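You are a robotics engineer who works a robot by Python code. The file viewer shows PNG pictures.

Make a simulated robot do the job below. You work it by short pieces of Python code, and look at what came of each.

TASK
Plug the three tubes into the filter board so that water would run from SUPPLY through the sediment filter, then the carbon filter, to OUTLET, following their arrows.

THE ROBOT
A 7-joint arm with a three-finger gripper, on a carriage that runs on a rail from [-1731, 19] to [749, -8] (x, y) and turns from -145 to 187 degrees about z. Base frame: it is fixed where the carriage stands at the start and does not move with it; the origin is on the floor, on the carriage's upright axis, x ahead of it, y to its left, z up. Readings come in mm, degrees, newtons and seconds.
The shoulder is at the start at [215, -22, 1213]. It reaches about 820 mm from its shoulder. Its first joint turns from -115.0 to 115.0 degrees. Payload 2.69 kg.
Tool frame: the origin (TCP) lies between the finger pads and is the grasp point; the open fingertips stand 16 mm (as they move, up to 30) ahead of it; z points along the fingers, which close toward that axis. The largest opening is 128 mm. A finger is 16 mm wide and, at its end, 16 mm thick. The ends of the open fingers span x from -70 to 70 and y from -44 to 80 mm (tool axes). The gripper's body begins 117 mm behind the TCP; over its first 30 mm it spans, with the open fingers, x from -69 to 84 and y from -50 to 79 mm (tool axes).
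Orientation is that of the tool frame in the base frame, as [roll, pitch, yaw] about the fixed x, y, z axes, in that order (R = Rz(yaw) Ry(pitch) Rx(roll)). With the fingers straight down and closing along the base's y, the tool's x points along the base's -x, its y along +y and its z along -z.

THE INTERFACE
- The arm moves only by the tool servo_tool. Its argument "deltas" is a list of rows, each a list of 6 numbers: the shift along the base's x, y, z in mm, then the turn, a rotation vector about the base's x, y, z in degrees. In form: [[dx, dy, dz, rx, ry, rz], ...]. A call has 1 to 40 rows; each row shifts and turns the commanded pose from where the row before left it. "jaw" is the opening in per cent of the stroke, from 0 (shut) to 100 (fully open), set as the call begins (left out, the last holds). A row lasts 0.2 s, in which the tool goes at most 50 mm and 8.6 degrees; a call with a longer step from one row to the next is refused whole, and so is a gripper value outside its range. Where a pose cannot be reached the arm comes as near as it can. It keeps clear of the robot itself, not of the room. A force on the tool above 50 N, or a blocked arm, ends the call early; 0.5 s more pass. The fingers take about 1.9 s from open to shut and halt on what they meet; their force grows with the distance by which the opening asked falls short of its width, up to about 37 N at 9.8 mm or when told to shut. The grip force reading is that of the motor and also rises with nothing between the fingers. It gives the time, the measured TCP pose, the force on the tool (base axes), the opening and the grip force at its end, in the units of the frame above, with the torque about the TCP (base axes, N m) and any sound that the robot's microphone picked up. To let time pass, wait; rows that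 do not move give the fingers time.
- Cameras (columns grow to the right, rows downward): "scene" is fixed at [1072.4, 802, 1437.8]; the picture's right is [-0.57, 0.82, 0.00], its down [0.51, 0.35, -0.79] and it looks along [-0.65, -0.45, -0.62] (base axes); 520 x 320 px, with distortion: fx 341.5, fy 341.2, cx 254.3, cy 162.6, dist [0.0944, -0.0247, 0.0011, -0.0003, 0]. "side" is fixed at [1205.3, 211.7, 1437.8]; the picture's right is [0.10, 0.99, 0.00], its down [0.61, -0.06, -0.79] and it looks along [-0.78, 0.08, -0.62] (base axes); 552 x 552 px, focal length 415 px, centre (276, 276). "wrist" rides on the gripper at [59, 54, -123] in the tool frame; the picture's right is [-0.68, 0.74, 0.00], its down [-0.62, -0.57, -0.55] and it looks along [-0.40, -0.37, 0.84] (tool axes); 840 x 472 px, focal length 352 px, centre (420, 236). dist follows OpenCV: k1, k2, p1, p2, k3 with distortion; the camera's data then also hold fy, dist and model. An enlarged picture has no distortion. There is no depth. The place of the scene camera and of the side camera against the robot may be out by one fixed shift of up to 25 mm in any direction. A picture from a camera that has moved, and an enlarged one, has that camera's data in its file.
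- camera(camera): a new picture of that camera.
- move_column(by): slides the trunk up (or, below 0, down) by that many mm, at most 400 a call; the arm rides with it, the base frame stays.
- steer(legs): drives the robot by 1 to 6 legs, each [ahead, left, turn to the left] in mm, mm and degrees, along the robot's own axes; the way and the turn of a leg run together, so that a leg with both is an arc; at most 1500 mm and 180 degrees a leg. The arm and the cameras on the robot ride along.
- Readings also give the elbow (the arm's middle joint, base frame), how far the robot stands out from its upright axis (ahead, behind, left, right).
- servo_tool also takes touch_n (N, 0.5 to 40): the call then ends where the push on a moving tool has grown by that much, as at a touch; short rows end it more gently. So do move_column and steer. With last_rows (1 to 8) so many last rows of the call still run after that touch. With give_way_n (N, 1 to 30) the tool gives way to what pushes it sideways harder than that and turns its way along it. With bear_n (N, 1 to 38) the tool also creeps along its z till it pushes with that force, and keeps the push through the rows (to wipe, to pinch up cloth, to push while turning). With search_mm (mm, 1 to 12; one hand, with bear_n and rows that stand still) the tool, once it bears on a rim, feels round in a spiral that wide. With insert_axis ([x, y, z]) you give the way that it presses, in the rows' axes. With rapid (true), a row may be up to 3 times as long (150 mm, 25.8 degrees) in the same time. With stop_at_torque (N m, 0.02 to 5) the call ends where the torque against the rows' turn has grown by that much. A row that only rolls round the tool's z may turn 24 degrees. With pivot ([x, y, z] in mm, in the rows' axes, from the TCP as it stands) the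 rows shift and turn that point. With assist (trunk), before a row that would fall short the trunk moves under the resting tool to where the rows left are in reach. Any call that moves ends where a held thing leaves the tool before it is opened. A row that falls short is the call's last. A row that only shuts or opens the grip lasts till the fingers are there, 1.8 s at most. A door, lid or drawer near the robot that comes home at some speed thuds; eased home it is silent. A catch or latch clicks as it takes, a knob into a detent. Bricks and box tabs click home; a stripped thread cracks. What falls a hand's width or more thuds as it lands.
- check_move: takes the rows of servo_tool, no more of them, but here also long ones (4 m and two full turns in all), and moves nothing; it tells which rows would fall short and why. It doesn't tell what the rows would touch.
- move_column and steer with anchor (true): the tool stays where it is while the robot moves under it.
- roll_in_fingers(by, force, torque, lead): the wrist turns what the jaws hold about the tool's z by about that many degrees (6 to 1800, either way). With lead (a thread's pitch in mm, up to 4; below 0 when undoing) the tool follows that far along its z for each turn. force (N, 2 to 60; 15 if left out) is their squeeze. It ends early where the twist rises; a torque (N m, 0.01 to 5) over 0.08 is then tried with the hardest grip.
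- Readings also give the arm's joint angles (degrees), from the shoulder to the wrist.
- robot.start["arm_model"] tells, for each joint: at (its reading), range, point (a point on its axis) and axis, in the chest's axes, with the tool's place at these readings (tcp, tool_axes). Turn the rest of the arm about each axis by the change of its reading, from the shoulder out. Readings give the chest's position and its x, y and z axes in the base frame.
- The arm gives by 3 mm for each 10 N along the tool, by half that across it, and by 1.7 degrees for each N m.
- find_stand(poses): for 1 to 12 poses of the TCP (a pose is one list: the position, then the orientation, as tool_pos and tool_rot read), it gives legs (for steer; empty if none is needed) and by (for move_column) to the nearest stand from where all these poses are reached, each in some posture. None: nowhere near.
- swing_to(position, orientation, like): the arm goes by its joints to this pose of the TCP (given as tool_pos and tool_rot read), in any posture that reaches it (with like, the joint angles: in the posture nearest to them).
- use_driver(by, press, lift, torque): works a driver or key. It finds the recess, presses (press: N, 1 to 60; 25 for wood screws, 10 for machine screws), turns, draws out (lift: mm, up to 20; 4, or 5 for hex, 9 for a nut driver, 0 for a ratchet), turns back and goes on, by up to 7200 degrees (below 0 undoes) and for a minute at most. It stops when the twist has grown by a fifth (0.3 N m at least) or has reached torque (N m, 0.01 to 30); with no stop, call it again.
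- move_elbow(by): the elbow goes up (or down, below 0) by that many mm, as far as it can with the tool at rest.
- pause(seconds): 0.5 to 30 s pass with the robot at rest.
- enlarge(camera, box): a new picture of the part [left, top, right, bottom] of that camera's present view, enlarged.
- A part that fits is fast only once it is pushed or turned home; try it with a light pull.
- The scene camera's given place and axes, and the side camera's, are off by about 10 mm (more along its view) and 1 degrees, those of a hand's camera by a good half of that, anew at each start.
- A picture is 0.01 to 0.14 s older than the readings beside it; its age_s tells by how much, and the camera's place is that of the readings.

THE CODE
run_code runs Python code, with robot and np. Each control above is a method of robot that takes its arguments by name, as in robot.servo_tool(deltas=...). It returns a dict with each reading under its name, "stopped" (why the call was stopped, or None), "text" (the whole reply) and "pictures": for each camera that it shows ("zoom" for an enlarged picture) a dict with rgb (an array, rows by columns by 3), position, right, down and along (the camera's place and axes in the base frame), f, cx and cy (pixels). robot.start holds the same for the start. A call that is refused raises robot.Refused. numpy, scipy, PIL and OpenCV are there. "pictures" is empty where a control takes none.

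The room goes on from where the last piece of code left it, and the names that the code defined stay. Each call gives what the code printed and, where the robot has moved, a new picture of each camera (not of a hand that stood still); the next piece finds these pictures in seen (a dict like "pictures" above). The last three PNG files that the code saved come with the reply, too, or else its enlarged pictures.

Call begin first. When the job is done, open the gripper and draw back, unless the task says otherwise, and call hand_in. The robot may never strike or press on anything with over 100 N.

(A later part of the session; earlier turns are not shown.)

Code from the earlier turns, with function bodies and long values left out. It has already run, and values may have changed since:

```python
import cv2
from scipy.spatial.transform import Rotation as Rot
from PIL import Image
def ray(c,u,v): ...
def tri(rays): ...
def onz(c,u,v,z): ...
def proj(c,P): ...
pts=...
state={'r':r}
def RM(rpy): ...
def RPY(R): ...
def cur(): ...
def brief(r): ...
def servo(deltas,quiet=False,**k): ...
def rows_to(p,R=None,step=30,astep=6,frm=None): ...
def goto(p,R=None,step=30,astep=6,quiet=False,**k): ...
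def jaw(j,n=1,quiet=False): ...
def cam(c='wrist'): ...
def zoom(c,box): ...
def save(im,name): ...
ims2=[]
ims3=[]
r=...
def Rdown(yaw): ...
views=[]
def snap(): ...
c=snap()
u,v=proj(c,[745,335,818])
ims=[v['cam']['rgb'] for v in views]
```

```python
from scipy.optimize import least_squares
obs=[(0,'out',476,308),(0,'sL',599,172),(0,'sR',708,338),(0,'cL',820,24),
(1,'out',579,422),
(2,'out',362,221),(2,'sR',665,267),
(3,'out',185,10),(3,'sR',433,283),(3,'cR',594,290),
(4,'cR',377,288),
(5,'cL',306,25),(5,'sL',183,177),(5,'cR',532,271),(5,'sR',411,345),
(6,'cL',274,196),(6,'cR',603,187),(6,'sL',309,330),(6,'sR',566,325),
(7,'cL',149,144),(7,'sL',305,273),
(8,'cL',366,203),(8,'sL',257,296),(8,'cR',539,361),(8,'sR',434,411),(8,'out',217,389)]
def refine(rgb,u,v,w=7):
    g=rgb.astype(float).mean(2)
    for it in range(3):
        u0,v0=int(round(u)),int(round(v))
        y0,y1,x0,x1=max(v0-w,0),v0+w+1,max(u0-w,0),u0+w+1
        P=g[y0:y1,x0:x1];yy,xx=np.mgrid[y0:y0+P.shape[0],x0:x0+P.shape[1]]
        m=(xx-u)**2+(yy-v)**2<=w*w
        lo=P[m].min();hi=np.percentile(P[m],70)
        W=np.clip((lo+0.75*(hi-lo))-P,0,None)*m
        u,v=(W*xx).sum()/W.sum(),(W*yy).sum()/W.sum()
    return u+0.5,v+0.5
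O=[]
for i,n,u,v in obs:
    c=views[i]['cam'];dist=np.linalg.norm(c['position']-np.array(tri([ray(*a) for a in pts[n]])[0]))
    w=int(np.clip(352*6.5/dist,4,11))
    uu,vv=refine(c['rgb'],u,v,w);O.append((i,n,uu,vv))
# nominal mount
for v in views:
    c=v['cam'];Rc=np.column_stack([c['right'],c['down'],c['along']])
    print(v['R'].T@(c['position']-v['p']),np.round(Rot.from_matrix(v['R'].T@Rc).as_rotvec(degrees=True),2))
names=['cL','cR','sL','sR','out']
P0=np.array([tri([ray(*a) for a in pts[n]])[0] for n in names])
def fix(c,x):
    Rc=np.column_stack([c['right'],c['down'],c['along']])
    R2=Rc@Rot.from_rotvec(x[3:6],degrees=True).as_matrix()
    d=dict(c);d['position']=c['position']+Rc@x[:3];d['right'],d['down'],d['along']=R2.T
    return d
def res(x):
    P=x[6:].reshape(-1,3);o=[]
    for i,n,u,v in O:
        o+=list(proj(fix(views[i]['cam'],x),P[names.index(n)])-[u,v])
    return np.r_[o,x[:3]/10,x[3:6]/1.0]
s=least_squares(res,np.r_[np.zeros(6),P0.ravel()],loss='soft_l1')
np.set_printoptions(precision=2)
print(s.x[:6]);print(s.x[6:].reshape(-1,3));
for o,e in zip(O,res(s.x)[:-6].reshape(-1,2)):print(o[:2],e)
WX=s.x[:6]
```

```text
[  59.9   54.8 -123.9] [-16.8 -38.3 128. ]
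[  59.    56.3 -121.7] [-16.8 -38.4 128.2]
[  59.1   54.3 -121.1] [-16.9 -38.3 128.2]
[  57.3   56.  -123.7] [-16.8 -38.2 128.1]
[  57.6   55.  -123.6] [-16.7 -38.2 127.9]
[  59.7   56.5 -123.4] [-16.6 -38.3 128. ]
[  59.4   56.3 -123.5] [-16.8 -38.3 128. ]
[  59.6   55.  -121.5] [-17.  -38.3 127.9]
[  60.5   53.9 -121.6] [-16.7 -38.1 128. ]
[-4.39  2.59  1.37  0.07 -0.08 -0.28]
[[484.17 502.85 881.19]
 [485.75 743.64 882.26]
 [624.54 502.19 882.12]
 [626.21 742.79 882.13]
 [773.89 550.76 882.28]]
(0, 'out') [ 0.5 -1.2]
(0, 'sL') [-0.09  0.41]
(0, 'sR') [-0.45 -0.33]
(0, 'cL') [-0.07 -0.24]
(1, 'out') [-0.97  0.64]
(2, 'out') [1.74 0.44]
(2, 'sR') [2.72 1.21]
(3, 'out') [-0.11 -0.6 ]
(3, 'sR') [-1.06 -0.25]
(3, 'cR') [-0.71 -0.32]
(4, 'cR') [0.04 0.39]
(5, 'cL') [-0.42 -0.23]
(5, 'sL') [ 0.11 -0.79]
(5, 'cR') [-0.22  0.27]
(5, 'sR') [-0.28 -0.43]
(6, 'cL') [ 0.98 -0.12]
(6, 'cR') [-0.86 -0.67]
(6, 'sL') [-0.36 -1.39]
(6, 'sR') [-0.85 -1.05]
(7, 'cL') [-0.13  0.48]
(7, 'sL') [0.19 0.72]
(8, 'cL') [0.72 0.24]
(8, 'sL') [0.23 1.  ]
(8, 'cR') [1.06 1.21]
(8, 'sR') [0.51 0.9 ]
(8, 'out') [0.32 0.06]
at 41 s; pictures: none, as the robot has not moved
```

```python
Tm=np.mean([v['R'].T@(v['cam']['position']-v['p']) for v in views],0)
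Rm=Rot.from_matrix([v['R'].T@np.column_stack([v['cam']['right'],v['cam']['down'],v['cam']['along']]) for v in views]).mean().as_matrix()
print(Tm,Rm)
def camfrom(p,R,c):
    d=dict(c);d['position']=p+R@Tm;d['right'],d['down'],d['along']=(R@Rm).T;return d
for w in (0,0.25,0.5,0.75,1):
    cs=[]
    for v in views:
        a=v['cam'];b=camfrom(v['p'],v['R'],a);d=dict(a)
        for k in('position','right','down','along'):d[k]=a[k]*(1-w)+b[k]*w
        cs.append(d)
    def res2(x):
        P=x[6:].reshape(-1,3);o=[]
        for i,n,u,v in O:
            o+=list(proj(fix(cs[i],x),P[names.index(n)])-[u,v])
        return np.r_[o,x[:3]/10,x[3:6]/1.0]
    s2=least_squares(res2,s.x);print(w,np.sqrt(np.mean(s2.fun[:-6]**2)),s2.x[:6],s2.x[6:9])
```

```text
[  59.13   55.34 -122.67] [[-0.68 -0.62 -0.4 ]
 [ 0.74 -0.57 -0.37]
 [ 0.   -0.55  0.84]]
0 0.7610266584767976 [-4.18  2.48  1.67  0.13 -0.12 -0.27] [484.04 502.76 880.72]
0.25 0.6130440331812982 [-4.11  2.16  2.49  0.17 -0.12 -0.2 ] [483.9  503.14 879.92]
0.5 0.5222922631884669 [-4.03  1.81  3.35  0.22 -0.12 -0.13] [483.76 503.51 879.06]
0.75 0.5196066717686243 [-3.94  1.44  4.25  0.27 -0.12 -0.06] [483.62 503.88 878.16]
1 0.6060847691036458 [-3.85  1.04  5.19  0.32 -0.12  0.01] [483.47 504.25 877.21]
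at 41 s; pictures: none, as the robot has not moved
```

```python
def Rc_of(c): return np.column_stack([c['right'],c['down'],c['along']])
def fuse(c,r=None):
    r=r or state['r']
    p=np.array(r['tool_pos'],float);R=RM(r['tool_rot'])
    R2=Rc_of(c)@Rm.T
    Ra=Rot.from_matrix([R,R2]).mean().as_matrix()
    p2=c['position']-Ra@Tm
    return 0.6*p+0.4*p2,Ra
for v in views:
    v['pf'],v['Rf']=fuse(v['cam'],dict(tool_pos=v['p'],tool_rot=RPY(v['R'])))
def snap():
    r=robot.camera(camera='wrist');c=r['pictures']['wrist'];p,R=cur();pf,Rf=fuse(c)
    views.append(dict(cam=c,p=p,R=R,pf=pf,Rf=Rf));return len(views)-1
WX=np.array([-4.0,1.7,3.0,0.22,-0.12,-0.12])
def wc(i,c=None):
    v=views[i];return fix(camfrom(v['pf'],v['Rf'],c or v['cam']),WX)
def Rgrip(a,beta):
    a=np.array(a,float);a/=np.linalg.norm(a);u=np.array([0,0,1.]);u=u-a*(a@u);u/=np.linalg.norm(u);b=np.radians(beta)
    z=a*np.cos(b)-u*np.sin(b);y=a*np.sin(b)+u*np.cos(b);return np.column_stack([np.cross(y,z),y,z])
def Rins(S,beta):
    S=np.array([S[0],S[1],0.]);S/=np.linalg.norm(S);a=np.array([0,0,-1.]);b=np.radians(beta)
    z=a*np.cos(b)-S*np.sin(b);y=a*np.sin(b)+S*np.cos(b);return np.column_stack([np.cross(y,z),y,z])
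def steer(legs,**k):
    r=robot.steer(legs=legs,**k);state['r']=r;brief(r);print('base',r['robot x, y, heading']);return r
goto([420,500,1020],quiet=True)
steer([[0,150,0]])
goto([300,470,980],Rgrip([-1,0,0],75));i1=snap()
goto([260,440,900],Rgrip([-1,0,0],45),jaw=50);i2=snap()
print(i1,i2);save(views[i1]['cam'],'a.png')
```

```text
t 43.4 pos [267.4, 499.1, 1019.6] rot [-179.7, 0.0, -89.8] F [0.0, 0.4, -0.2] M [0.01, 0.02, 0.01] gap 127.6 gf 0.0 J [-3.4, 0.6, 21.6, 127.4, -9.9, 36.0, -4.5] stop: None
base [301.3, -3.9, 92.0]
t 44.5 pos [298.7, 471.0, 980.6] rot [165.1, 0.1, -89.8] F [0.1, -0.2, -0.7] M [-0.01, 0.02, 0.04] gap 127.6 gf 0.1 J [13.1, -2.9, 28.0, 136.2, 33.6, 26.8, -53.8] stop: None
    ["joints allow a turn about the tool's z of: [230.0, -150.0]"]
t 46.3 pos [259.4, 439.2, 899.9] rot [135.0, 0.1, -90.0] F [-0.5, -0.1, -0.1] M [0.03, -0.02, -0.02] gap 64.1 gf 0.2 J [20.3, 5.8, 61.6, 129.7, 64.4, 48.2, -118.2] stop: None
    ["joints allow a turn about the tool's z of: [290.0, -60.0]"]
9 10
at 46 s; pictures: scene, wrist, side, a.png
```

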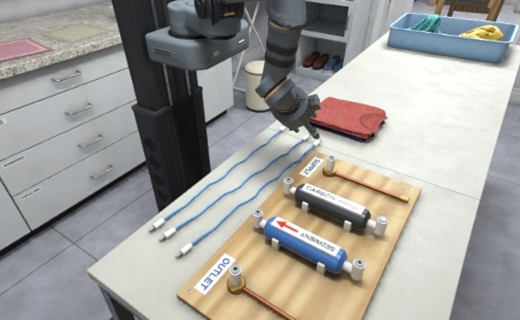

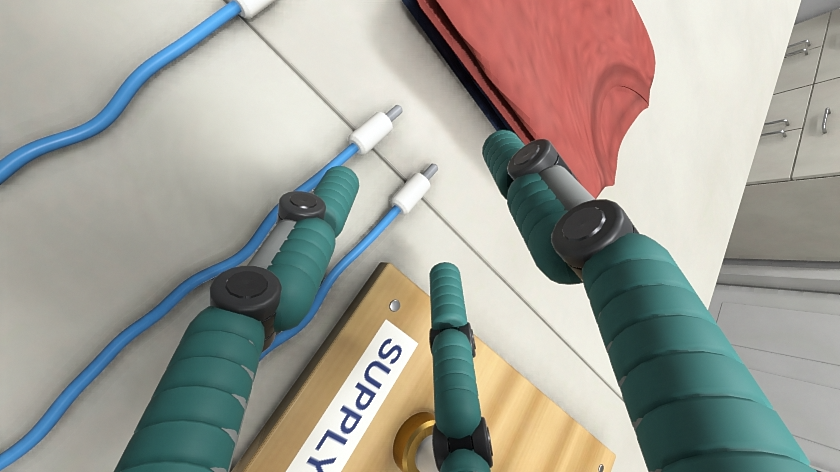

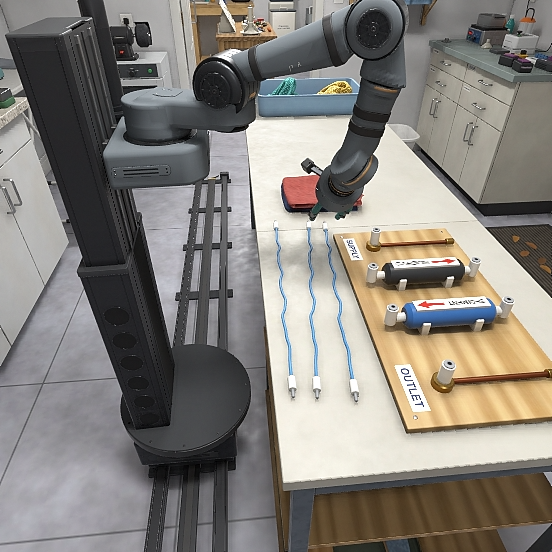

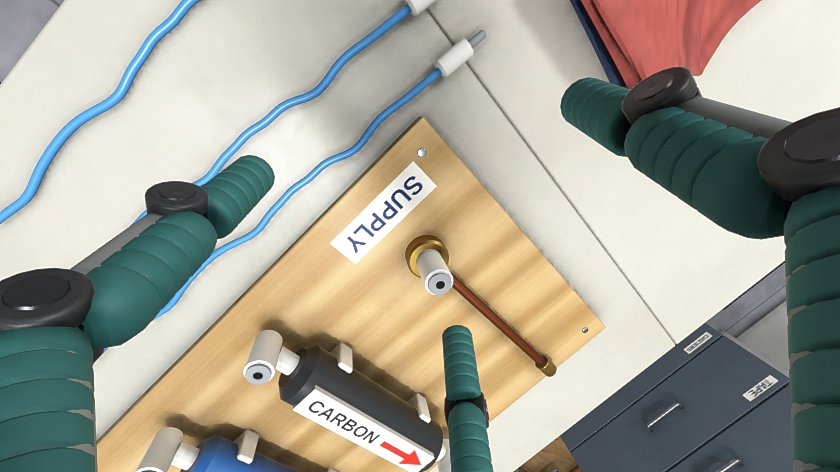

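```python
def wz(P,half=45,i=None):
    if i is None:i=snap()
    c=wc(i);u,v=proj(c,P);hw=half*840/472
    l,t=int(np.clip(u-hw,0,840-2*hw)),int(np.clip(v-half,0,472-2*half))
    z=zoom('wrist',[l,t,l+round(2*hw),t+2*half]);z2=wc(i,z);z2['i']=i;return z2
print(proj(wc(9),[484,503,879]),refine(views[9]['cam']['rgb'],258,375,8),onz(wc(9),*refine(views[9]['cam']['rgb'],440,285,8),879))
print(onz(wc(10),411,192,817),onz(wc(9),455,58,817))
z1=wz(onz(wc(10),411,192,817),40)
goto([215,450,920],Rgrip([-1,0,0],90))
z2=wz(onz(wc(10),411,192,817),40)
```

```text
[258.32 373.94] (np.float64(257.9285452210604), np.float64(375.94385040752684)) [335.11 555.58 879.  ]
[212.19 451.24 817.  ] [206.76 452.86 817.  ]
t 50.1 pos [217.1, 449.2, 920.1] rot [179.6, -0.1, -90.3] F [-0.2, 0.5, -0.2] M [-0.01, 0.03, 0.01] gap 64.1 gf 0.1 J [-46.7, 55.1, 39.4, 128.6, -2.0, 14.1, -11.4] stop: None
    ["joints allow a turn about the tool's z of: [190.0, -180.0]"]
at 50 s; pictures: scene, wrist, side, 073_zoom.png, 076_zoom.png
```

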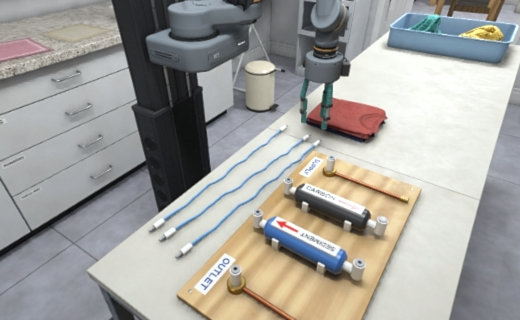

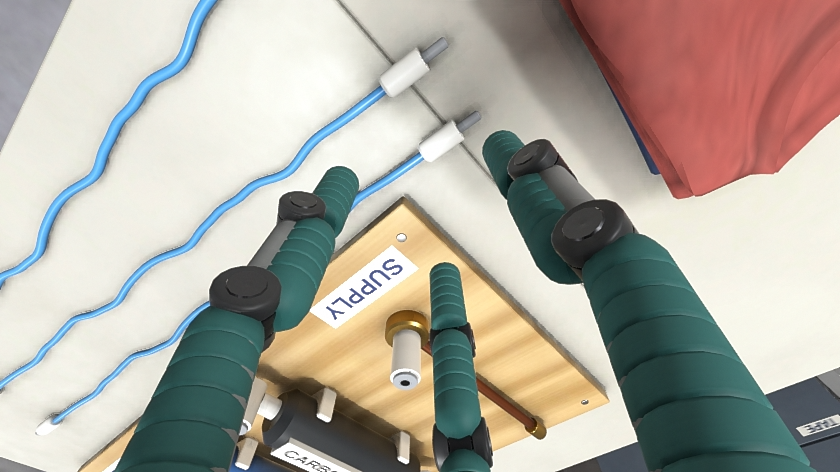

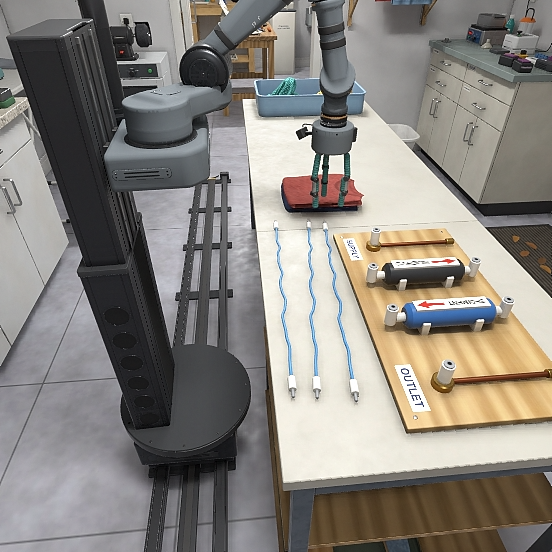

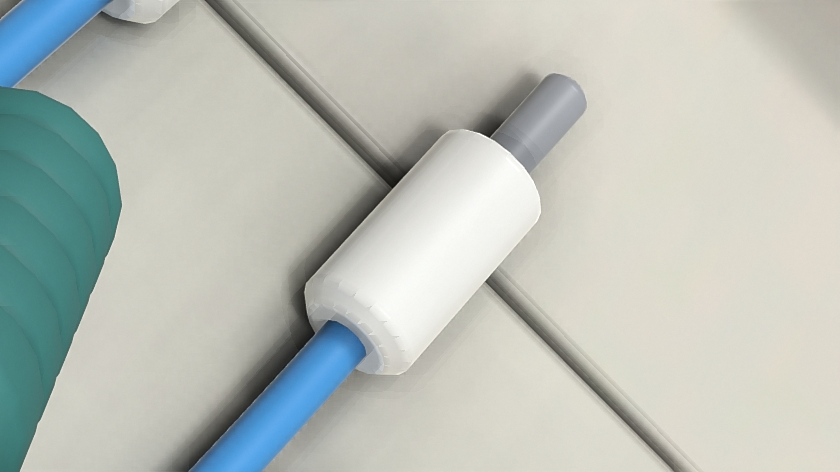

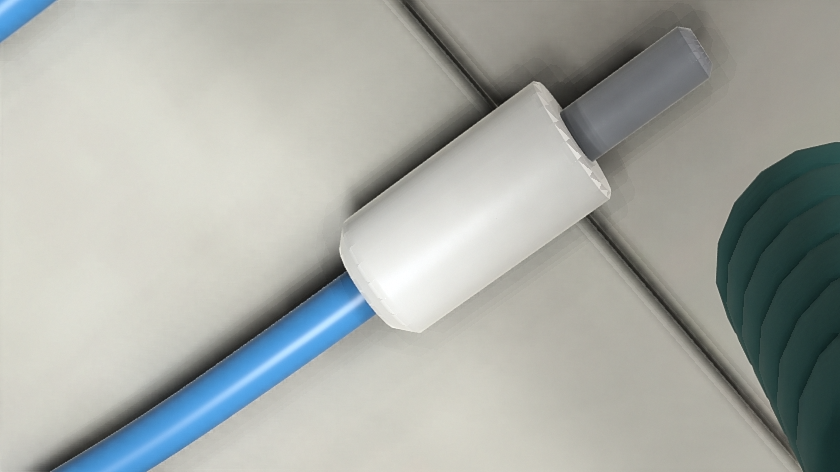

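```python
def raw(z):
    return z
# observations: (view index, name, intrinsics dict, u, v, weight)
OB=[(i,n,dict(f=views[i]['cam']['f'],cx=420,cy=236),u,v) for i,n,u,v in O]
def addz(z,n,u,v): OB.append((z['i'],n,dict(f=z['f'],cx=z['cx'],cy=z['cy']),u,v))
def addp(i,n,u,v,w=8):
    uu,vv=refine(views[i]['cam']['rgb'],u,v,w) if w else (u,v);OB.append((i,n,dict(f=views[i]['cam']['f'],cx=420,cy=236),uu,vv))
addp(9,'cL',258,375);addp(9,'sup',440,285);addp(12,'sup',405,383,7)
addp(9,'sc2',422,152.5,0);addp(10,'sc2',394.5,305.5,0);addp(12,'sc2',401.5,237.5,0)
addz(z1,'tip',567,92);addz(z2,'tip',698,48);addz(z1,'fr',494,172);addz(z2,'fr',572,138);addz(z1,'bk',358,326);addz(z2,'bk',381,277)
def bundle(show=True):
    global WX,PT
    nm=sorted(set(o[1] for o in OB));vi=sorted(set(o[0] for o in OB))
    P0=np.array([tri([ray(wc(o[0],o[2]),o[3],o[4]) for o in OB if o[1]==n])[0] for n in nm])
    def rs(x):
        P=x[6:6+3*len(nm)].reshape(-1,3);D=x[6+3*len(nm):].reshape(-1,6);o=[]
        C={}
        for k,i in enumerate(vi):
            C[i]=fix(camfrom(views[i]['pf']+D[k,:3],Rot.from_rotvec(D[k,3:],degrees=True).as_matrix()@views[i]['Rf'],{}),x)
        for i,n,K,u,v in OB:
            c=dict(C[i]);c.update(K);o+=list((proj(c,P[nm.index(n)])-[u,v])*352/K['f']/0.3)
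        return np.r_[o,x[:3]/6,x[3:6]/0.6,D[:,:3].ravel()/0.6,D[:,3:].ravel()/0.1]
    s=least_squares(rs,np.r_[WX,P0.ravel(),np.zeros(6*len(vi))],loss='soft_l1')
    WX=s.x[:6];PT={n:s.x[6+3*k:9+3*k] for k,n in enumerate(nm)}
    if show:
        print(WX,np.sqrt(np.mean(s.fun[:2*len(OB)]**2))*0.3);[print(n,p) for n,p in PT.items()]
        print(s.x[6+3*len(nm):].reshape(-1,6))
bundle()
print(np.linalg.norm(PT['tip']-PT['fr']),np.linalg.norm(PT['bk']-PT['fr']))
print(np.linalg.norm(onz(z2,535,82,PT['fr'][2])-z2['position']), np.hypot(75,112)/z2['f']*((PT['fr']-z2['position'])@z2['along']))
```

```text
[-3.98 -2.46 11.03  0.24 -0.12 -0.09] 0.13363186009042882
bk [218.61 451.78 808.31]
cL [483.95 503.84 870.59]
cR [486.59 743.59 871.16]
fr [193.09 454.09 809.11]
out [773.98 550.67 871.46]
sL [624.04 502.57 870.99]
sR [626.39 742.25 871.18]
sc2 [273.11 485.33 815.33]
sup [333.36 554.29 872.34]
tip [177.54 456.33 807.44]
[[-0.14 -0.26  0.15 -0.05  0.05  0.04]
 [ 0.13 -0.06 -0.03 -0.   -0.   -0.01]
 [-0.42  0.36  0.3   0.04  0.02  0.05]
 [ 0.11 -0.08 -0.06 -0.01 -0.02  0.02]
 [-0.24  0.29  0.36  0.04  0.03  0.  ]
 [ 0.19 -0.61 -0.2   0.02  0.03 -0.09]
 [ 0.16  0.16 -1.21 -0.01  0.02  0.01]
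 [ 0.11  0.11  0.1  -0.   -0.01  0.  ]
 [ 0.    0.08  0.02 -0.   -0.05 -0.03]
 [ 0.48 -0.34 -0.15 -0.02 -0.02 -0.02]
 [-0.19  0.13  0.09  0.01  0.01  0.  ]
 [-0.   -0.03 -0.01 -0.   -0.    0.  ]
 [-0.17  0.09  0.03  0.    0.    0.02]]
15.802041411955265 25.63503096410662
240.84376069433492 14.939948524234596
at 50 s; pictures: none, as the robot has not moved
```

```python
def toolcam(K=None):
    c=fix(camfrom(np.zeros(3),np.eye(3),{}),WX);c.update(K or dict(f=352.1,cx=420,cy=236));return c
def circ(c,P,a,r,n=40):
    a=np.array(a,float);a/=np.linalg.norm(a);e1=np.cross(a,[0.3,0.5,0.8]);e1/=np.linalg.norm(e1);e2=np.cross(a,e1)
    return np.array([proj(c,np.array(P)+r*(np.cos(t)*e1+np.sin(t)*e2)) for t in np.linspace(0,2*np.pi,n)])
def drawc(im,pts_,col=(255,0,0),sc=1):
    cv2.polylines(im,[np.round((pts_*sc-0.5)*16).astype(np.int32)],False,col,1,cv2.LINE_AA,4)
def fpos(gap):
    r=gap/2+8;return [np.array([0,r,0]),np.array([r*.866,-r/2,0]),np.array([-r*.866,-r/2,0])]
out=[]
for i,gap,zt in((9,127.6,16),(12,64.1,30)):
    im=cv2.resize(views[i]['cam']['rgb'],None,fx=2,fy=2,interpolation=cv2.INTER_CUBIC)
    for f in fpos(gap):
        for dz in (0,-15):
            drawc(im,circ(toolcam(),f+[0,0,zt+dz],[0,0,1],8),sc=2)
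    out.append(im[100:800,300:1400])
save(np.vstack(out),'a.png');print(toolcam())
```

```text
{'position': array([  58.88,   49.7 , -112.1 ]), 'right': array([-0.68,  0.74,  0.  ]), 'down': array([-0.62, -0.57, -0.55]), 'along': array([-0.4 , -0.37,  0.84]), 'f': 352.1, 'cx': 420, 'cy': 236}
at 50 s; pictures: a.png
```

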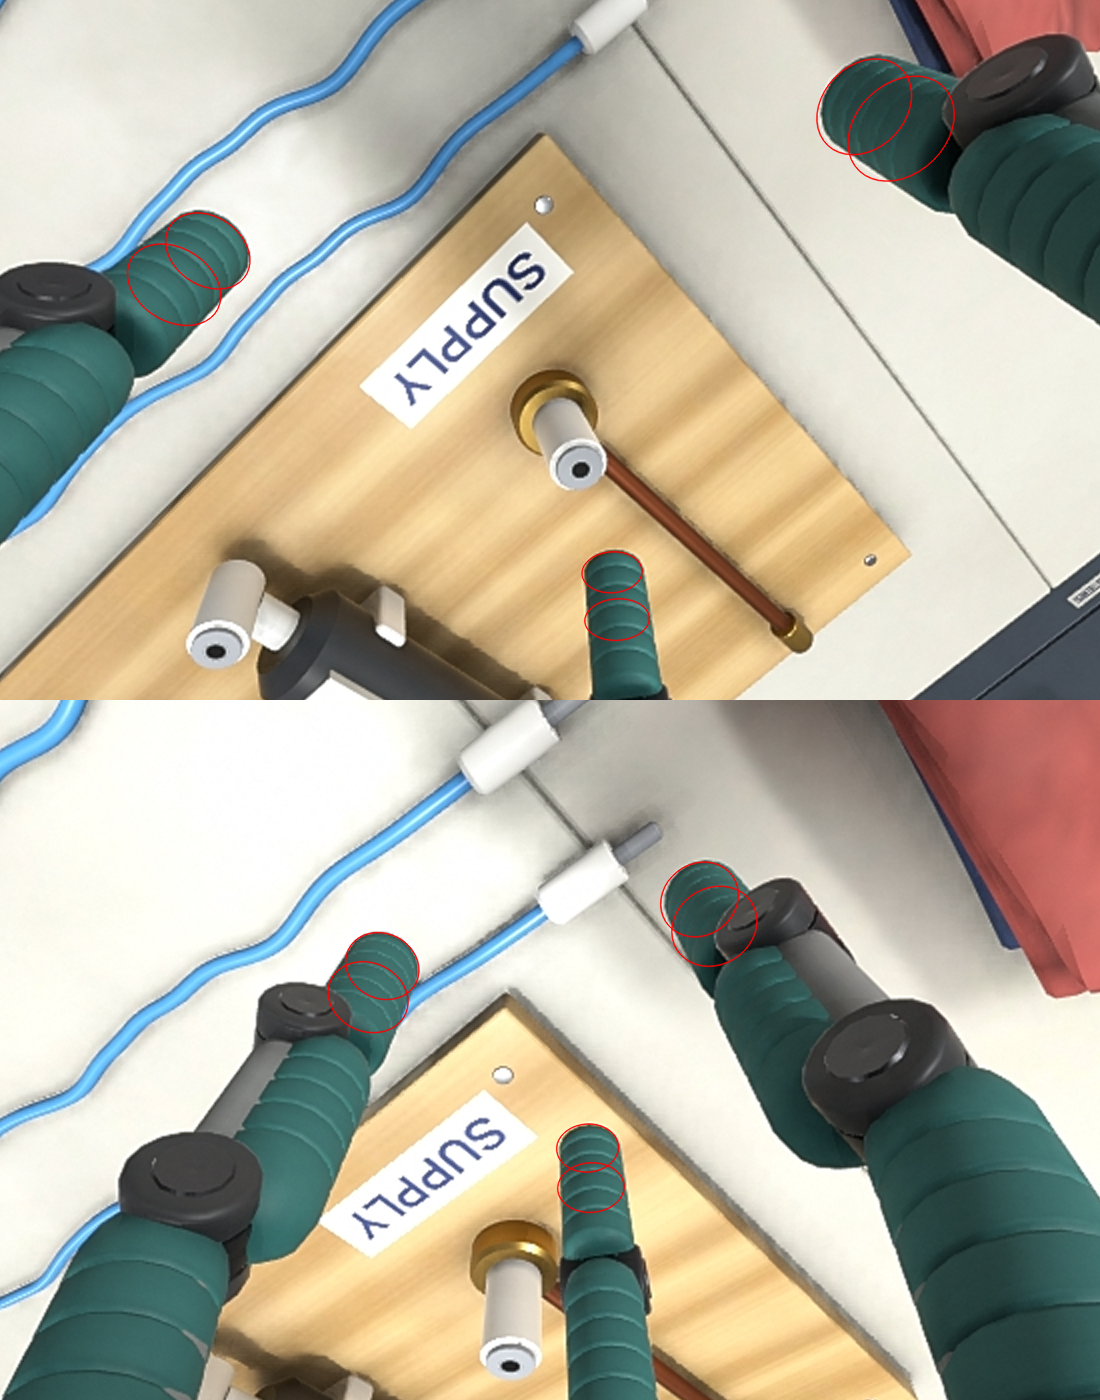

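```python
print(onz(wc(12),405,72,808),onz(wc(10),255,2,808))
def now():
    i=snap();return views[i]['pf'],views[i]['Rf']
goto([215,362,850],Rgrip([-1,0,0],90),jaw=16)
r=servo([[0,0,-1,0,0,0]]*30,touch_n=2)
p,R=now();print(p,RPY(R))
r=robot.pause(seconds=0.5);print(r['contact_force'])
servo([[0,0,15,0,0,0]])
```

```text
[194.72 407.66 808.  ] [189.06 317.93 808.  ]
t 51.5 pos [215.9, 364.0, 848.3] rot [-179.9, -0.1, -90.0] F [0.2, -0.5, -0.3] M [-0.02, 0.0, 0.04] gap 20.8 gf 0.0 J [-74.8, 90.1, 50.1, 129.5, -8.8, 0.5, -5.0] stop: None
    ["joints allow a turn about the tool's z of: [350.0, -320.0]"]
t 56.5 pos [214.8, 364.1, 828.6] rot [-179.9, -0.1, -90.0] F [0.3, 0.2, -0.3] M [-0.01, -0.04, 0.01] gap 20.6 gf 0.1 J [-79.6, 94.7, 54.4, 124.9, -9.7, 0.9, -4.1] stop: stopped in row 23: the force on the tool changed by as much as was asked; the commanded pose now lies on the row's line, as far along as the tool got
    ["joints allow a turn about the tool's z of: [350.0, -320.0]", "stopped in row 23: the force on the tool changed by as much as was asked; the commanded pose now lies on the row's line, as far along as the tool got"]
[214.88 364.01 829.11] [-179.88   -0.07  -90.  ]
[0.2, 0.4, 0.7]
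t 57.8 pos [215.4, 363.6, 843.2] rot [-179.9, 0.0, -90.0] F [0.4, -0.6, 0.9] M [-0.02, -0.04, 0.02] gap 20.6 gf 0.1 J [-76.9, 92.3, 51.0, 128.0, -9.3, 1.1, -4.9] stop: None
    ["joints allow a turn about the tool's z of: [180.0, -320.0]"]
at 58 s; pictures: scene, wrist, side
```

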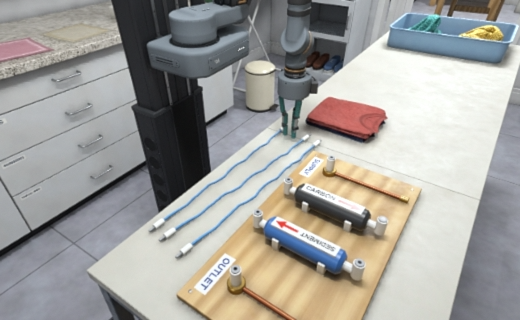

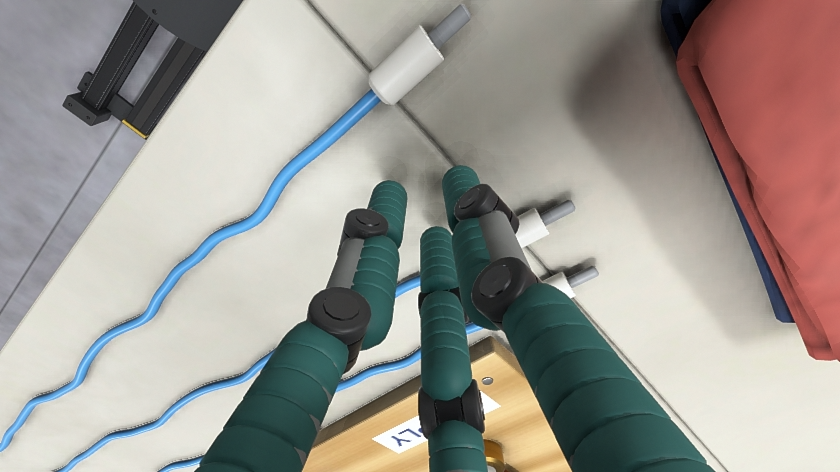

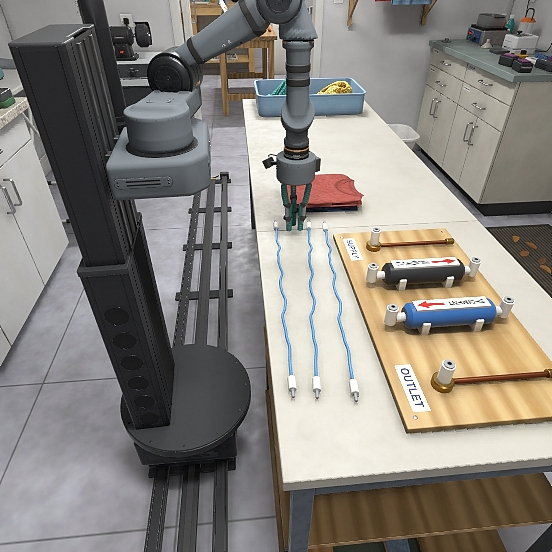

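```python
goto([223,362,848],Rgrip([-1,0,0],45))
def mforce(t=0.5):
    r=robot.pause(seconds=t);state['r']=r;return np.array(r['contact_force']),np.array(r['moment'])
print(mforce())
r=servo([[0,0,-1,0,0,0]]*25,touch_n=3)
p,R=now();print(p,RPY(R),mforce())
for k in range(3):
    servo([[0,0,-0.7,0,0,0]],quiet=True);f=mforce();p,R=now();print(p,f)
    if f[0][2]>8:break
servo([[0,0,20,0,0,0]])
```

```text
t 60.1 pos [221.0, 362.6, 849.2] rot [134.9, 0.0, -89.9] F [1.1, 0.4, 0.0] M [-0.01, 0.02, 0.03] gap 20.7 gf 0.0 J [-2.2, 44.8, 69.4, 140.1, -86.1, -37.8, 55.9] stop: None
    ["joints allow a turn about the tool's z of: [120.0, -300.0]"]
(array([ 0.1,  0.8, -0.1]), array([-0.01,  0.01, -0.01]))
t 64.9 pos [222.8, 361.2, 833.2] rot [135.1, 0.1, -90.1] F [0.4, -0.5, 0.7] M [-0.06, 0.0, 0.03] gap 20.2 gf 0.0 J [-2.6, 45.5, 72.9, 137.4, -85.0, -37.4, 54.1] stop: stopped in row 19: the force on the tool changed by as much as was asked; the commanded pose now lies on the row's line, as far along as the tool got
    ["joints allow a turn about the tool's z of: [120.0, -300.0]", "stopped in row 19: the force on the tool changed by as much as was asked; the commanded pose now lies on the row's line, as far along as the tool got"]
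[222.55 361.54 832.55] [135.11   0.12 -90.06] (array([-0.5, -0.6, -0.9]), array([0.01, 0.03, 0.01]))
[222.44 361.36 832.43] (array([-0.1,  0.1,  3. ]), array([0., 0., 0.]))
[222.44 361.36 832.43] (array([ 0.3, -0.4,  2.3]), array([0.01, 0.02, 0.02]))
[222.48 360.96 832.49] (array([0.2, 0.4, 6.1]), array([-0.01,  0.04,  0.02]))
t 68.6 pos [220.1, 361.3, 851.0] rot [135.3, 0.2, -90.0] F [-0.5, 0.5, -0.5] M [0.02, -0.05, -0.02] gap 21.1 gf 0.1 J [-2.2, 44.5, 68.8, 140.9, -85.1, -37.7, 55.1] stop: None
    ["joints allow a turn about the tool's z of: [120.0, -300.0]"]
at 69 s; pictures: scene, wrist, side
```

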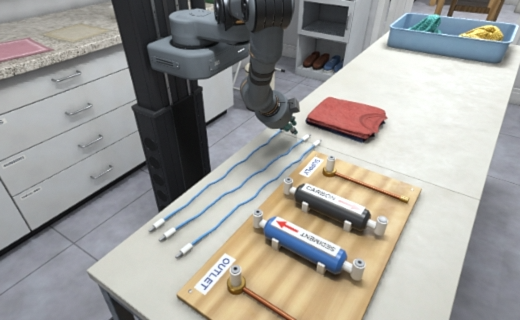

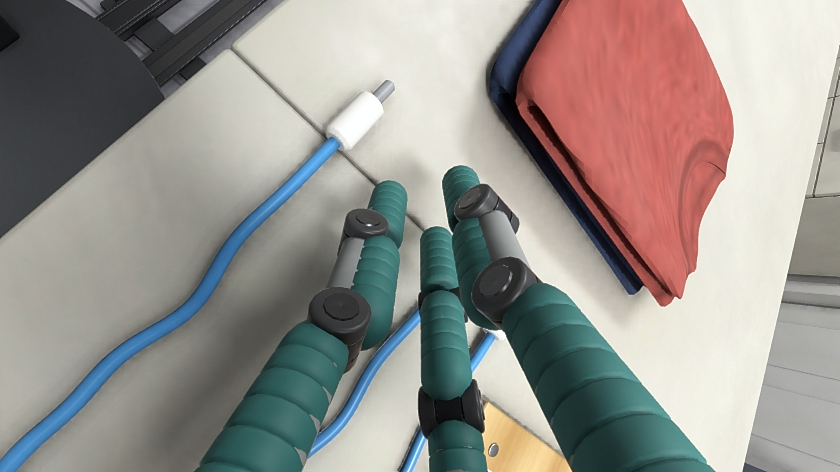

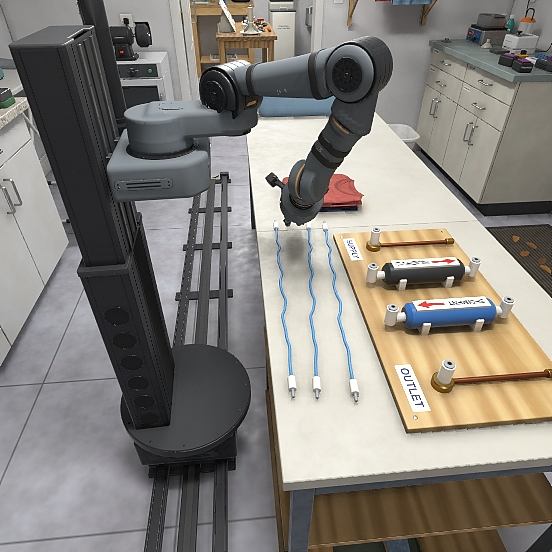

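```python
TZ=801.0
def grasp_pose(bk,a,beta=50,s=6,lift=0):
    a=np.array([a[0],a[1],0.]);a/=np.linalg.norm(a);R=Rgrip(a,beta);b=np.radians(beta)
    d=(7.5-8*np.cos(b))/np.sin(b)
    pin=np.array([bk[0],bk[1],bk[2]+lift])+s*a
    return pin-R@np.array([0,-8.95,28-d]),R
def settle(p,R,tol=0.7,n=3):
    for k in range(n):
        pf,Rf=now();e=np.array(p)-pf;rv=Rot.from_matrix(R@Rf.T).as_rotvec(degrees=True)
        if np.linalg.norm(e)<tol and np.linalg.norm(rv)<0.5:break
        servo([list(e)+list(rv),[0]*6],quiet=True)
    else: pf,Rf=now();e=np.array(p)-pf
    print('at',pf,'err',e);return pf,Rf
def drawplug(im,c,bk,a,col=(255,0,0)):
    a=np.array(a)/np.linalg.norm(a)
    for s_,r_ in((0,7.5),(26,7.5),(41,3.3)):
        drawc(im,circ(c,bk+s_*a,a,r_),col)
    drawc(im,np.array([proj(c,bk-10*a),proj(c,bk+50*a)]),col)
bk=np.array([218.6,451.8,808.5]);a=np.array([-0.995,0.1,0])
pg,Rg=grasp_pose(bk,a)
goto([223,362,875],quiet=True)
goto(pg+[0,0,40],Rg,jaw=22)
goto(pg+[0,0,16],Rg);settle(pg+[0,0,16],Rg)
z=wz(bk+15*a,60);im=z['rgb'].copy();drawplug(im,z,bk,a);save(im,'a.png')
```

```text
t 70.3 pos [221.7, 451.9, 871.4] rot [139.9, -0.5, -95.4] F [0.9, -0.6, -0.1] M [-0.01, 0.0, 0.03] gap 27.5 gf 0.0 J [-0.5, 27.4, 58.0, 134.2, -84.3, -43.3, 82.9] stop: None
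    ["joints allow a turn about the tool's z of: [90.0, -330.0]"]
t 70.9 pos [223.3, 449.9, 849.4] rot [139.9, 0.3, -96.0] F [0.0, -0.9, 0.2] M [0.01, -0.02, 0.03] gap 27.5 gf 0.0 J [-1.8, 30.4, 63.1, 132.2, -80.3, -43.3, 76.5] stop: None
    ["joints allow a turn about the tool's z of: [100.0, -330.0]"]
at [222.63 451.81 848.13] err [-0.88 -0.32  1.22]
at 72 s; pictures: scene, wrist, side, a.png
```

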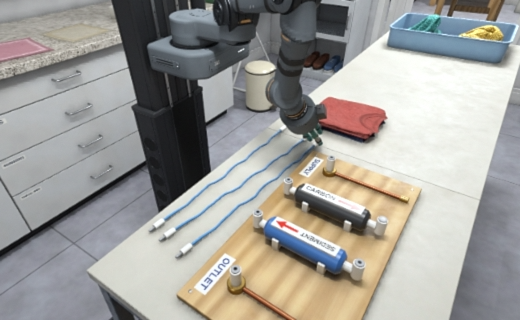

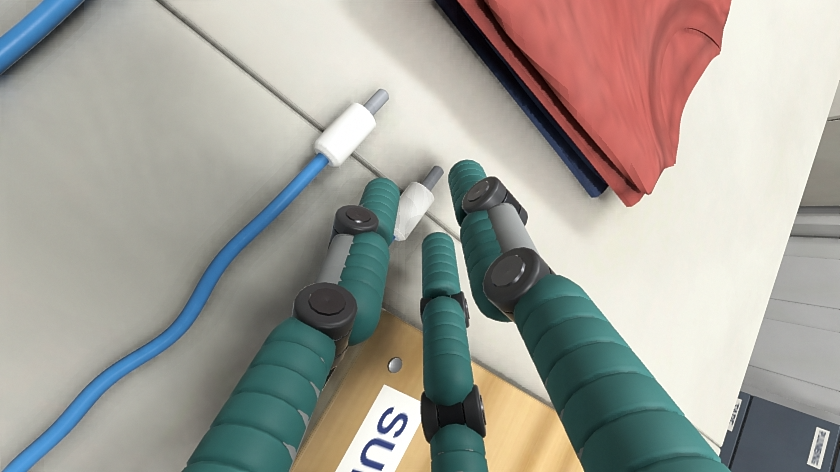

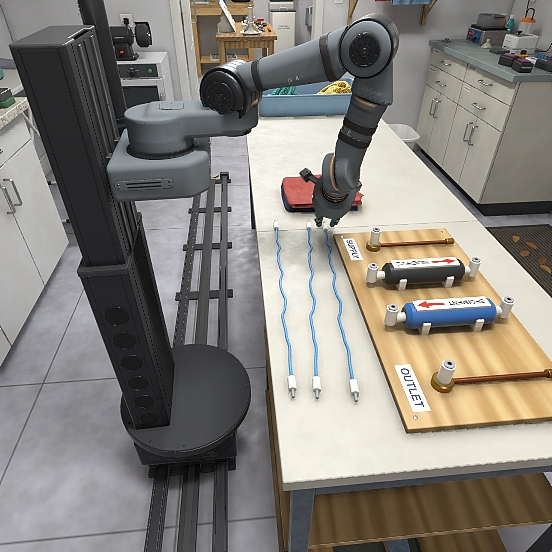

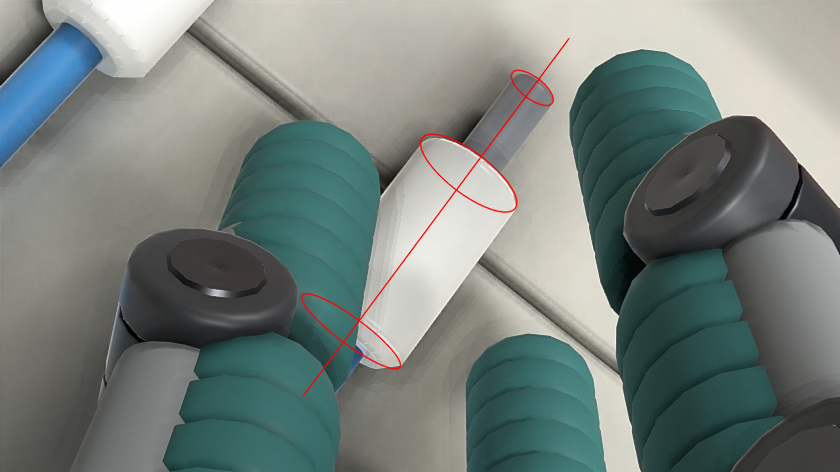

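```python
servo([[0,0,-10,0,0,0]])
r=servo([[0,0,-1,0,0,0]]*10,touch_n=3)
print(now()[0],pg)
servo([[0,0,-1.5,0,0,0],[0]*6,[0]*6])
jaw(12);jaw(0,2)
print(now()[0])
z=wz(bk+15*a,60);im=z['rgb'].copy();drawplug(im,z,bk,a);save(im,'a.png')
```

```text
t 72.9 pos [222.7, 451.5, 838.5] rot [139.9, 0.4, -95.9] F [0.0, -0.1, -0.3] M [-0.01, 0.02, 0.01] gap 27.5 gf 0.0 J [-2.2, 30.7, 65.5, 130.6, -79.2, -43.2, 75.1] stop: None
    ["joints allow a turn about the tool's z of: [100.0, -330.0]"]
t 74.7 pos [221.8, 449.7, 834.1] rot [139.9, 0.3, -96.1] F [0.7, -0.9, 0.9] M [-0.01, -0.02, 0.03] gap 27.5 gf 0.1 J [-2.3, 30.9, 66.3, 130.2, -78.8, -43.1, 74.5] stop: stopped in row 6: the force on the tool changed by as much as was asked; the commanded pose now lies on the row's line, as far along as the tool got
    ["joints allow a turn about the tool's z of: [100.0, -330.0]", "stopped in row 6: the force on the tool changed by as much as was asked; the commanded pose now lies on the row's line, as far along as the tool got"]
[222.18 450.23 834.21] [221.75 451.48 833.34]
t 75.3 pos [222.0, 449.2, 833.8] rot [139.8, 0.3, -95.8] F [-0.7, 0.3, 6.0] M [-0.09, 0.08, 0.0] gap 27.5 gf 0.0 J [-2.0, 30.6, 66.5, 129.9, -79.2, -43.3, 74.8] stop: None
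    ['mean force: [-1.21, -0.66, 4.91]', "joints allow a turn about the tool's z of: [100.0, -330.0]"]
t 76.1 pos [224.0, 452.2, 832.4] rot [140.1, 0.5, -95.8] F [0.8, -0.2, -0.5] M [0.01, -0.04, 0.0] gap 18.3 gf 10.6 J [-2.2, 30.7, 66.4, 130.0, -78.9, -42.9, 74.5] stop: None
    ['mean force: [-0.42, -0.04, 1.98]', "joints allow a turn about the tool's z of: [100.0, -330.0]"]
t 81.5 pos [222.2, 451.1, 833.6] rot [140.1, 0.5, -95.8] F [2.0, 0.2, 0.1] M [0.02, -0.03, -0.03] gap 17.0 gf 36.6 J [-2.3, 30.8, 66.4, 130.1, -78.7, -42.9, 74.3] stop: None
    ['mean force: [0.09, 0.0, -0.12]', "joints allow a turn about the tool's z of: [100.0, -330.0]"]
[222.54 450.8  832.98]
at 82 s; pictures: scene, wrist, side, a.png
```

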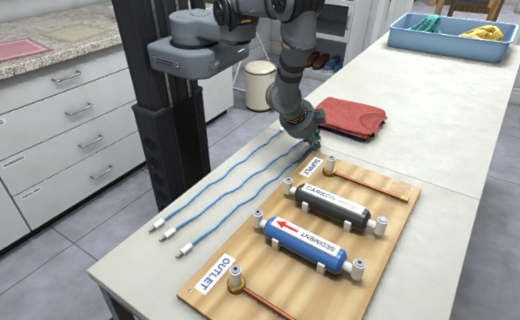

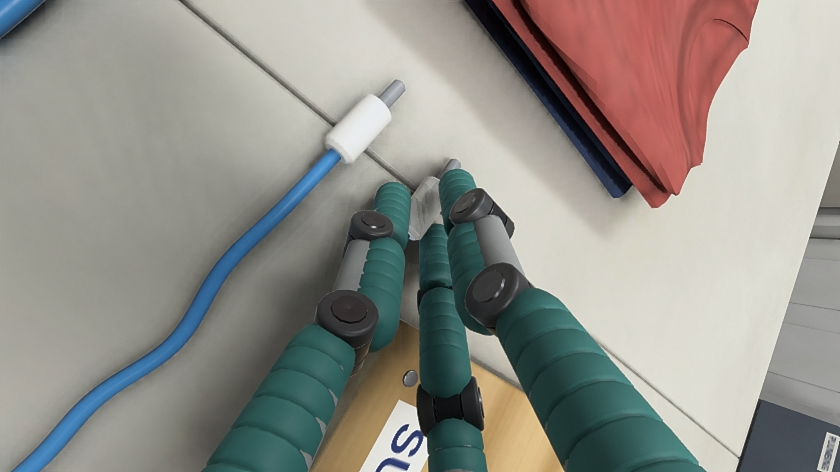

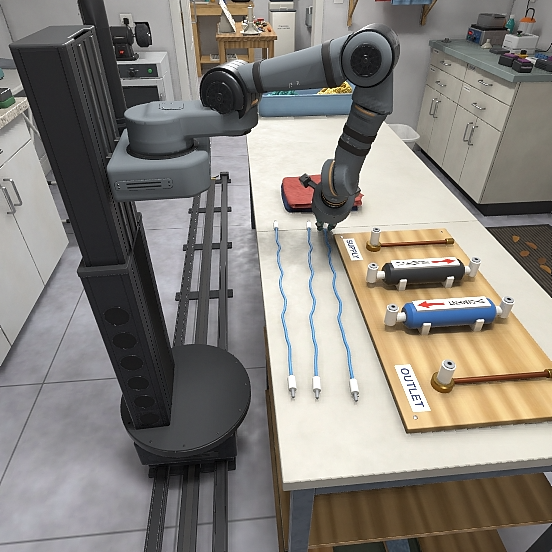

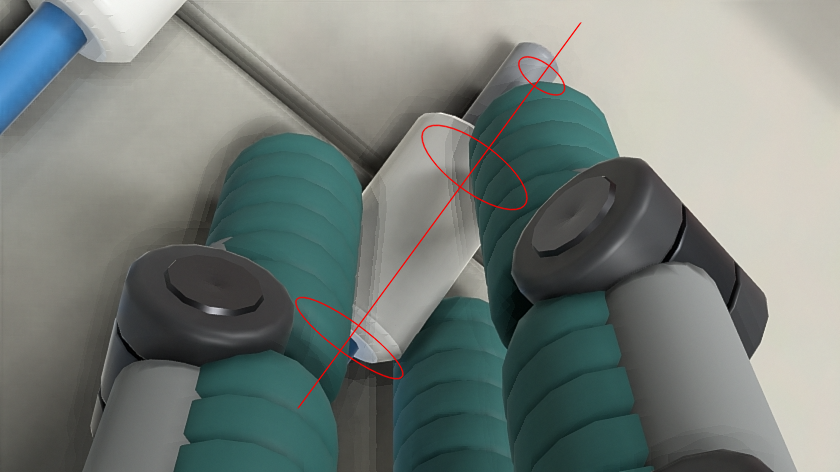

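```python
servo([[0,0,5,0,0,0]]*4+[[2,0,15,0,0,0]]*4)
def toolz(box=(380,140,500,260)):
    z=zoom('wrist',box);c=toolcam(dict(f=z['f'],cx=z['cx'],cy=z['cy']));c['rgb']=z['rgb'];return c
tz=toolz((322,140,536,260))
zs=zoom('scene',[250,60,380,190])
```

```text
t 86.2 pos [231.1, 451.2, 913.3] rot [140.2, 0.3, -96.0] F [0.8, -0.1, -0.5] M [-0.02, -0.01, -0.01] gap 17.0 gf 37.1 J [3.5, 23.4, 48.5, 139.4, -88.1, -44.1, 88.8] stop: None
    ["joints allow a turn about the tool's z of: [80.0, -330.0]"]
at 87 s; pictures: scene, wrist, side, 124_zoom.png, 125_zoom.png
```

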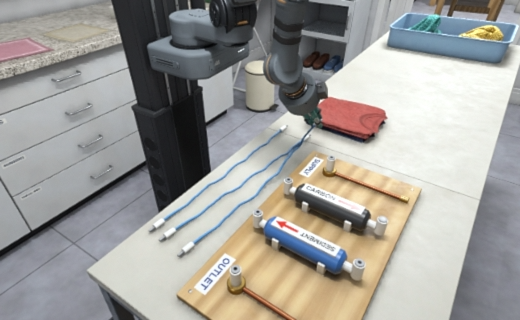

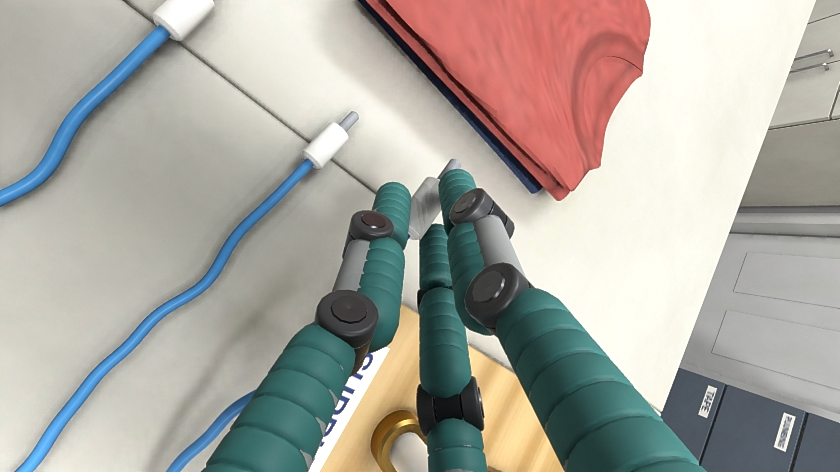

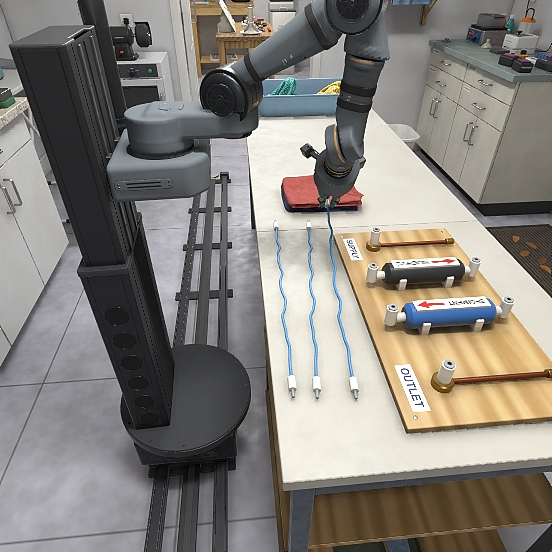

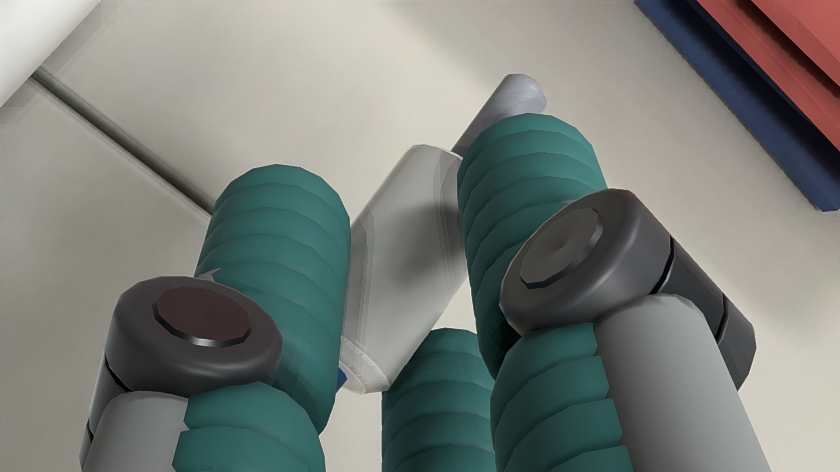

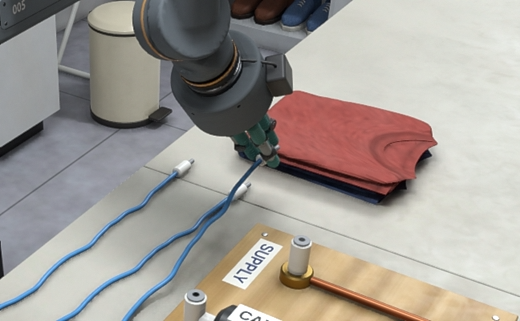

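```python
def pinT(beta=50):
    b=np.radians(beta);return np.array([0,-8.4,28-(7.5-8*np.cos(b))/np.sin(b)])
def path_rows(wps,frm=None,step=25,astep=5,pv=None):
    p0,R0=frm if frm is not None else cur();rows=[]
    pv=pinT() if pv is None else pv
    for P,R in wps:
        P=np.array(P,float);Q0=p0+R0@pv
        rv=Rot.from_matrix(R@R0.T).as_rotvec(degrees=True)
        n=int(max(1,np.ceil(np.linalg.norm(P-Q0)/step),np.ceil(np.linalg.norm(rv)/astep)))
        pl=p0
        for k in range(1,n+1):
            Rk=Rot.from_rotvec(rv*k/n,degrees=True).as_matrix()@R0;pk=Q0+(P-Q0)*k/n-Rk@pv
            rows.append(list(pk-pl)+list(rv/n));pl=pk
        p0,R0=pl,R
    return rows
def chk(rows):
    r=robot.check_move(deltas=[[float(x) for x in d] for d in rows]);print(r['text']);return r
def run(rows,**k):
    while rows:
        r=servo(rows[:40],**k);rows=rows[40:]
        if r['stopped']:break
    return r
sup=PT['sup']
wps=[([270,470,950],Rins([-0.995,0.1],50)),([sup[0],sup[1],950],Rins([-0.9,-0.43],50))]
rows=path_rows(wps);print(len(rows));chk(rows)
```

```text
25
would fall short: row 8, 9, 10, 11, 12, 13, 14, 15, 16, 17, 18 (row 8: joint 7 at its end (1 is at the shoulder); short by 3.0 mm and 4.0 degrees; another posture of the arm reaches the last pose; with assist the robot looks for a place from which the rows are in reach)
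at 89 s; pictures: scene, wrist, side
```

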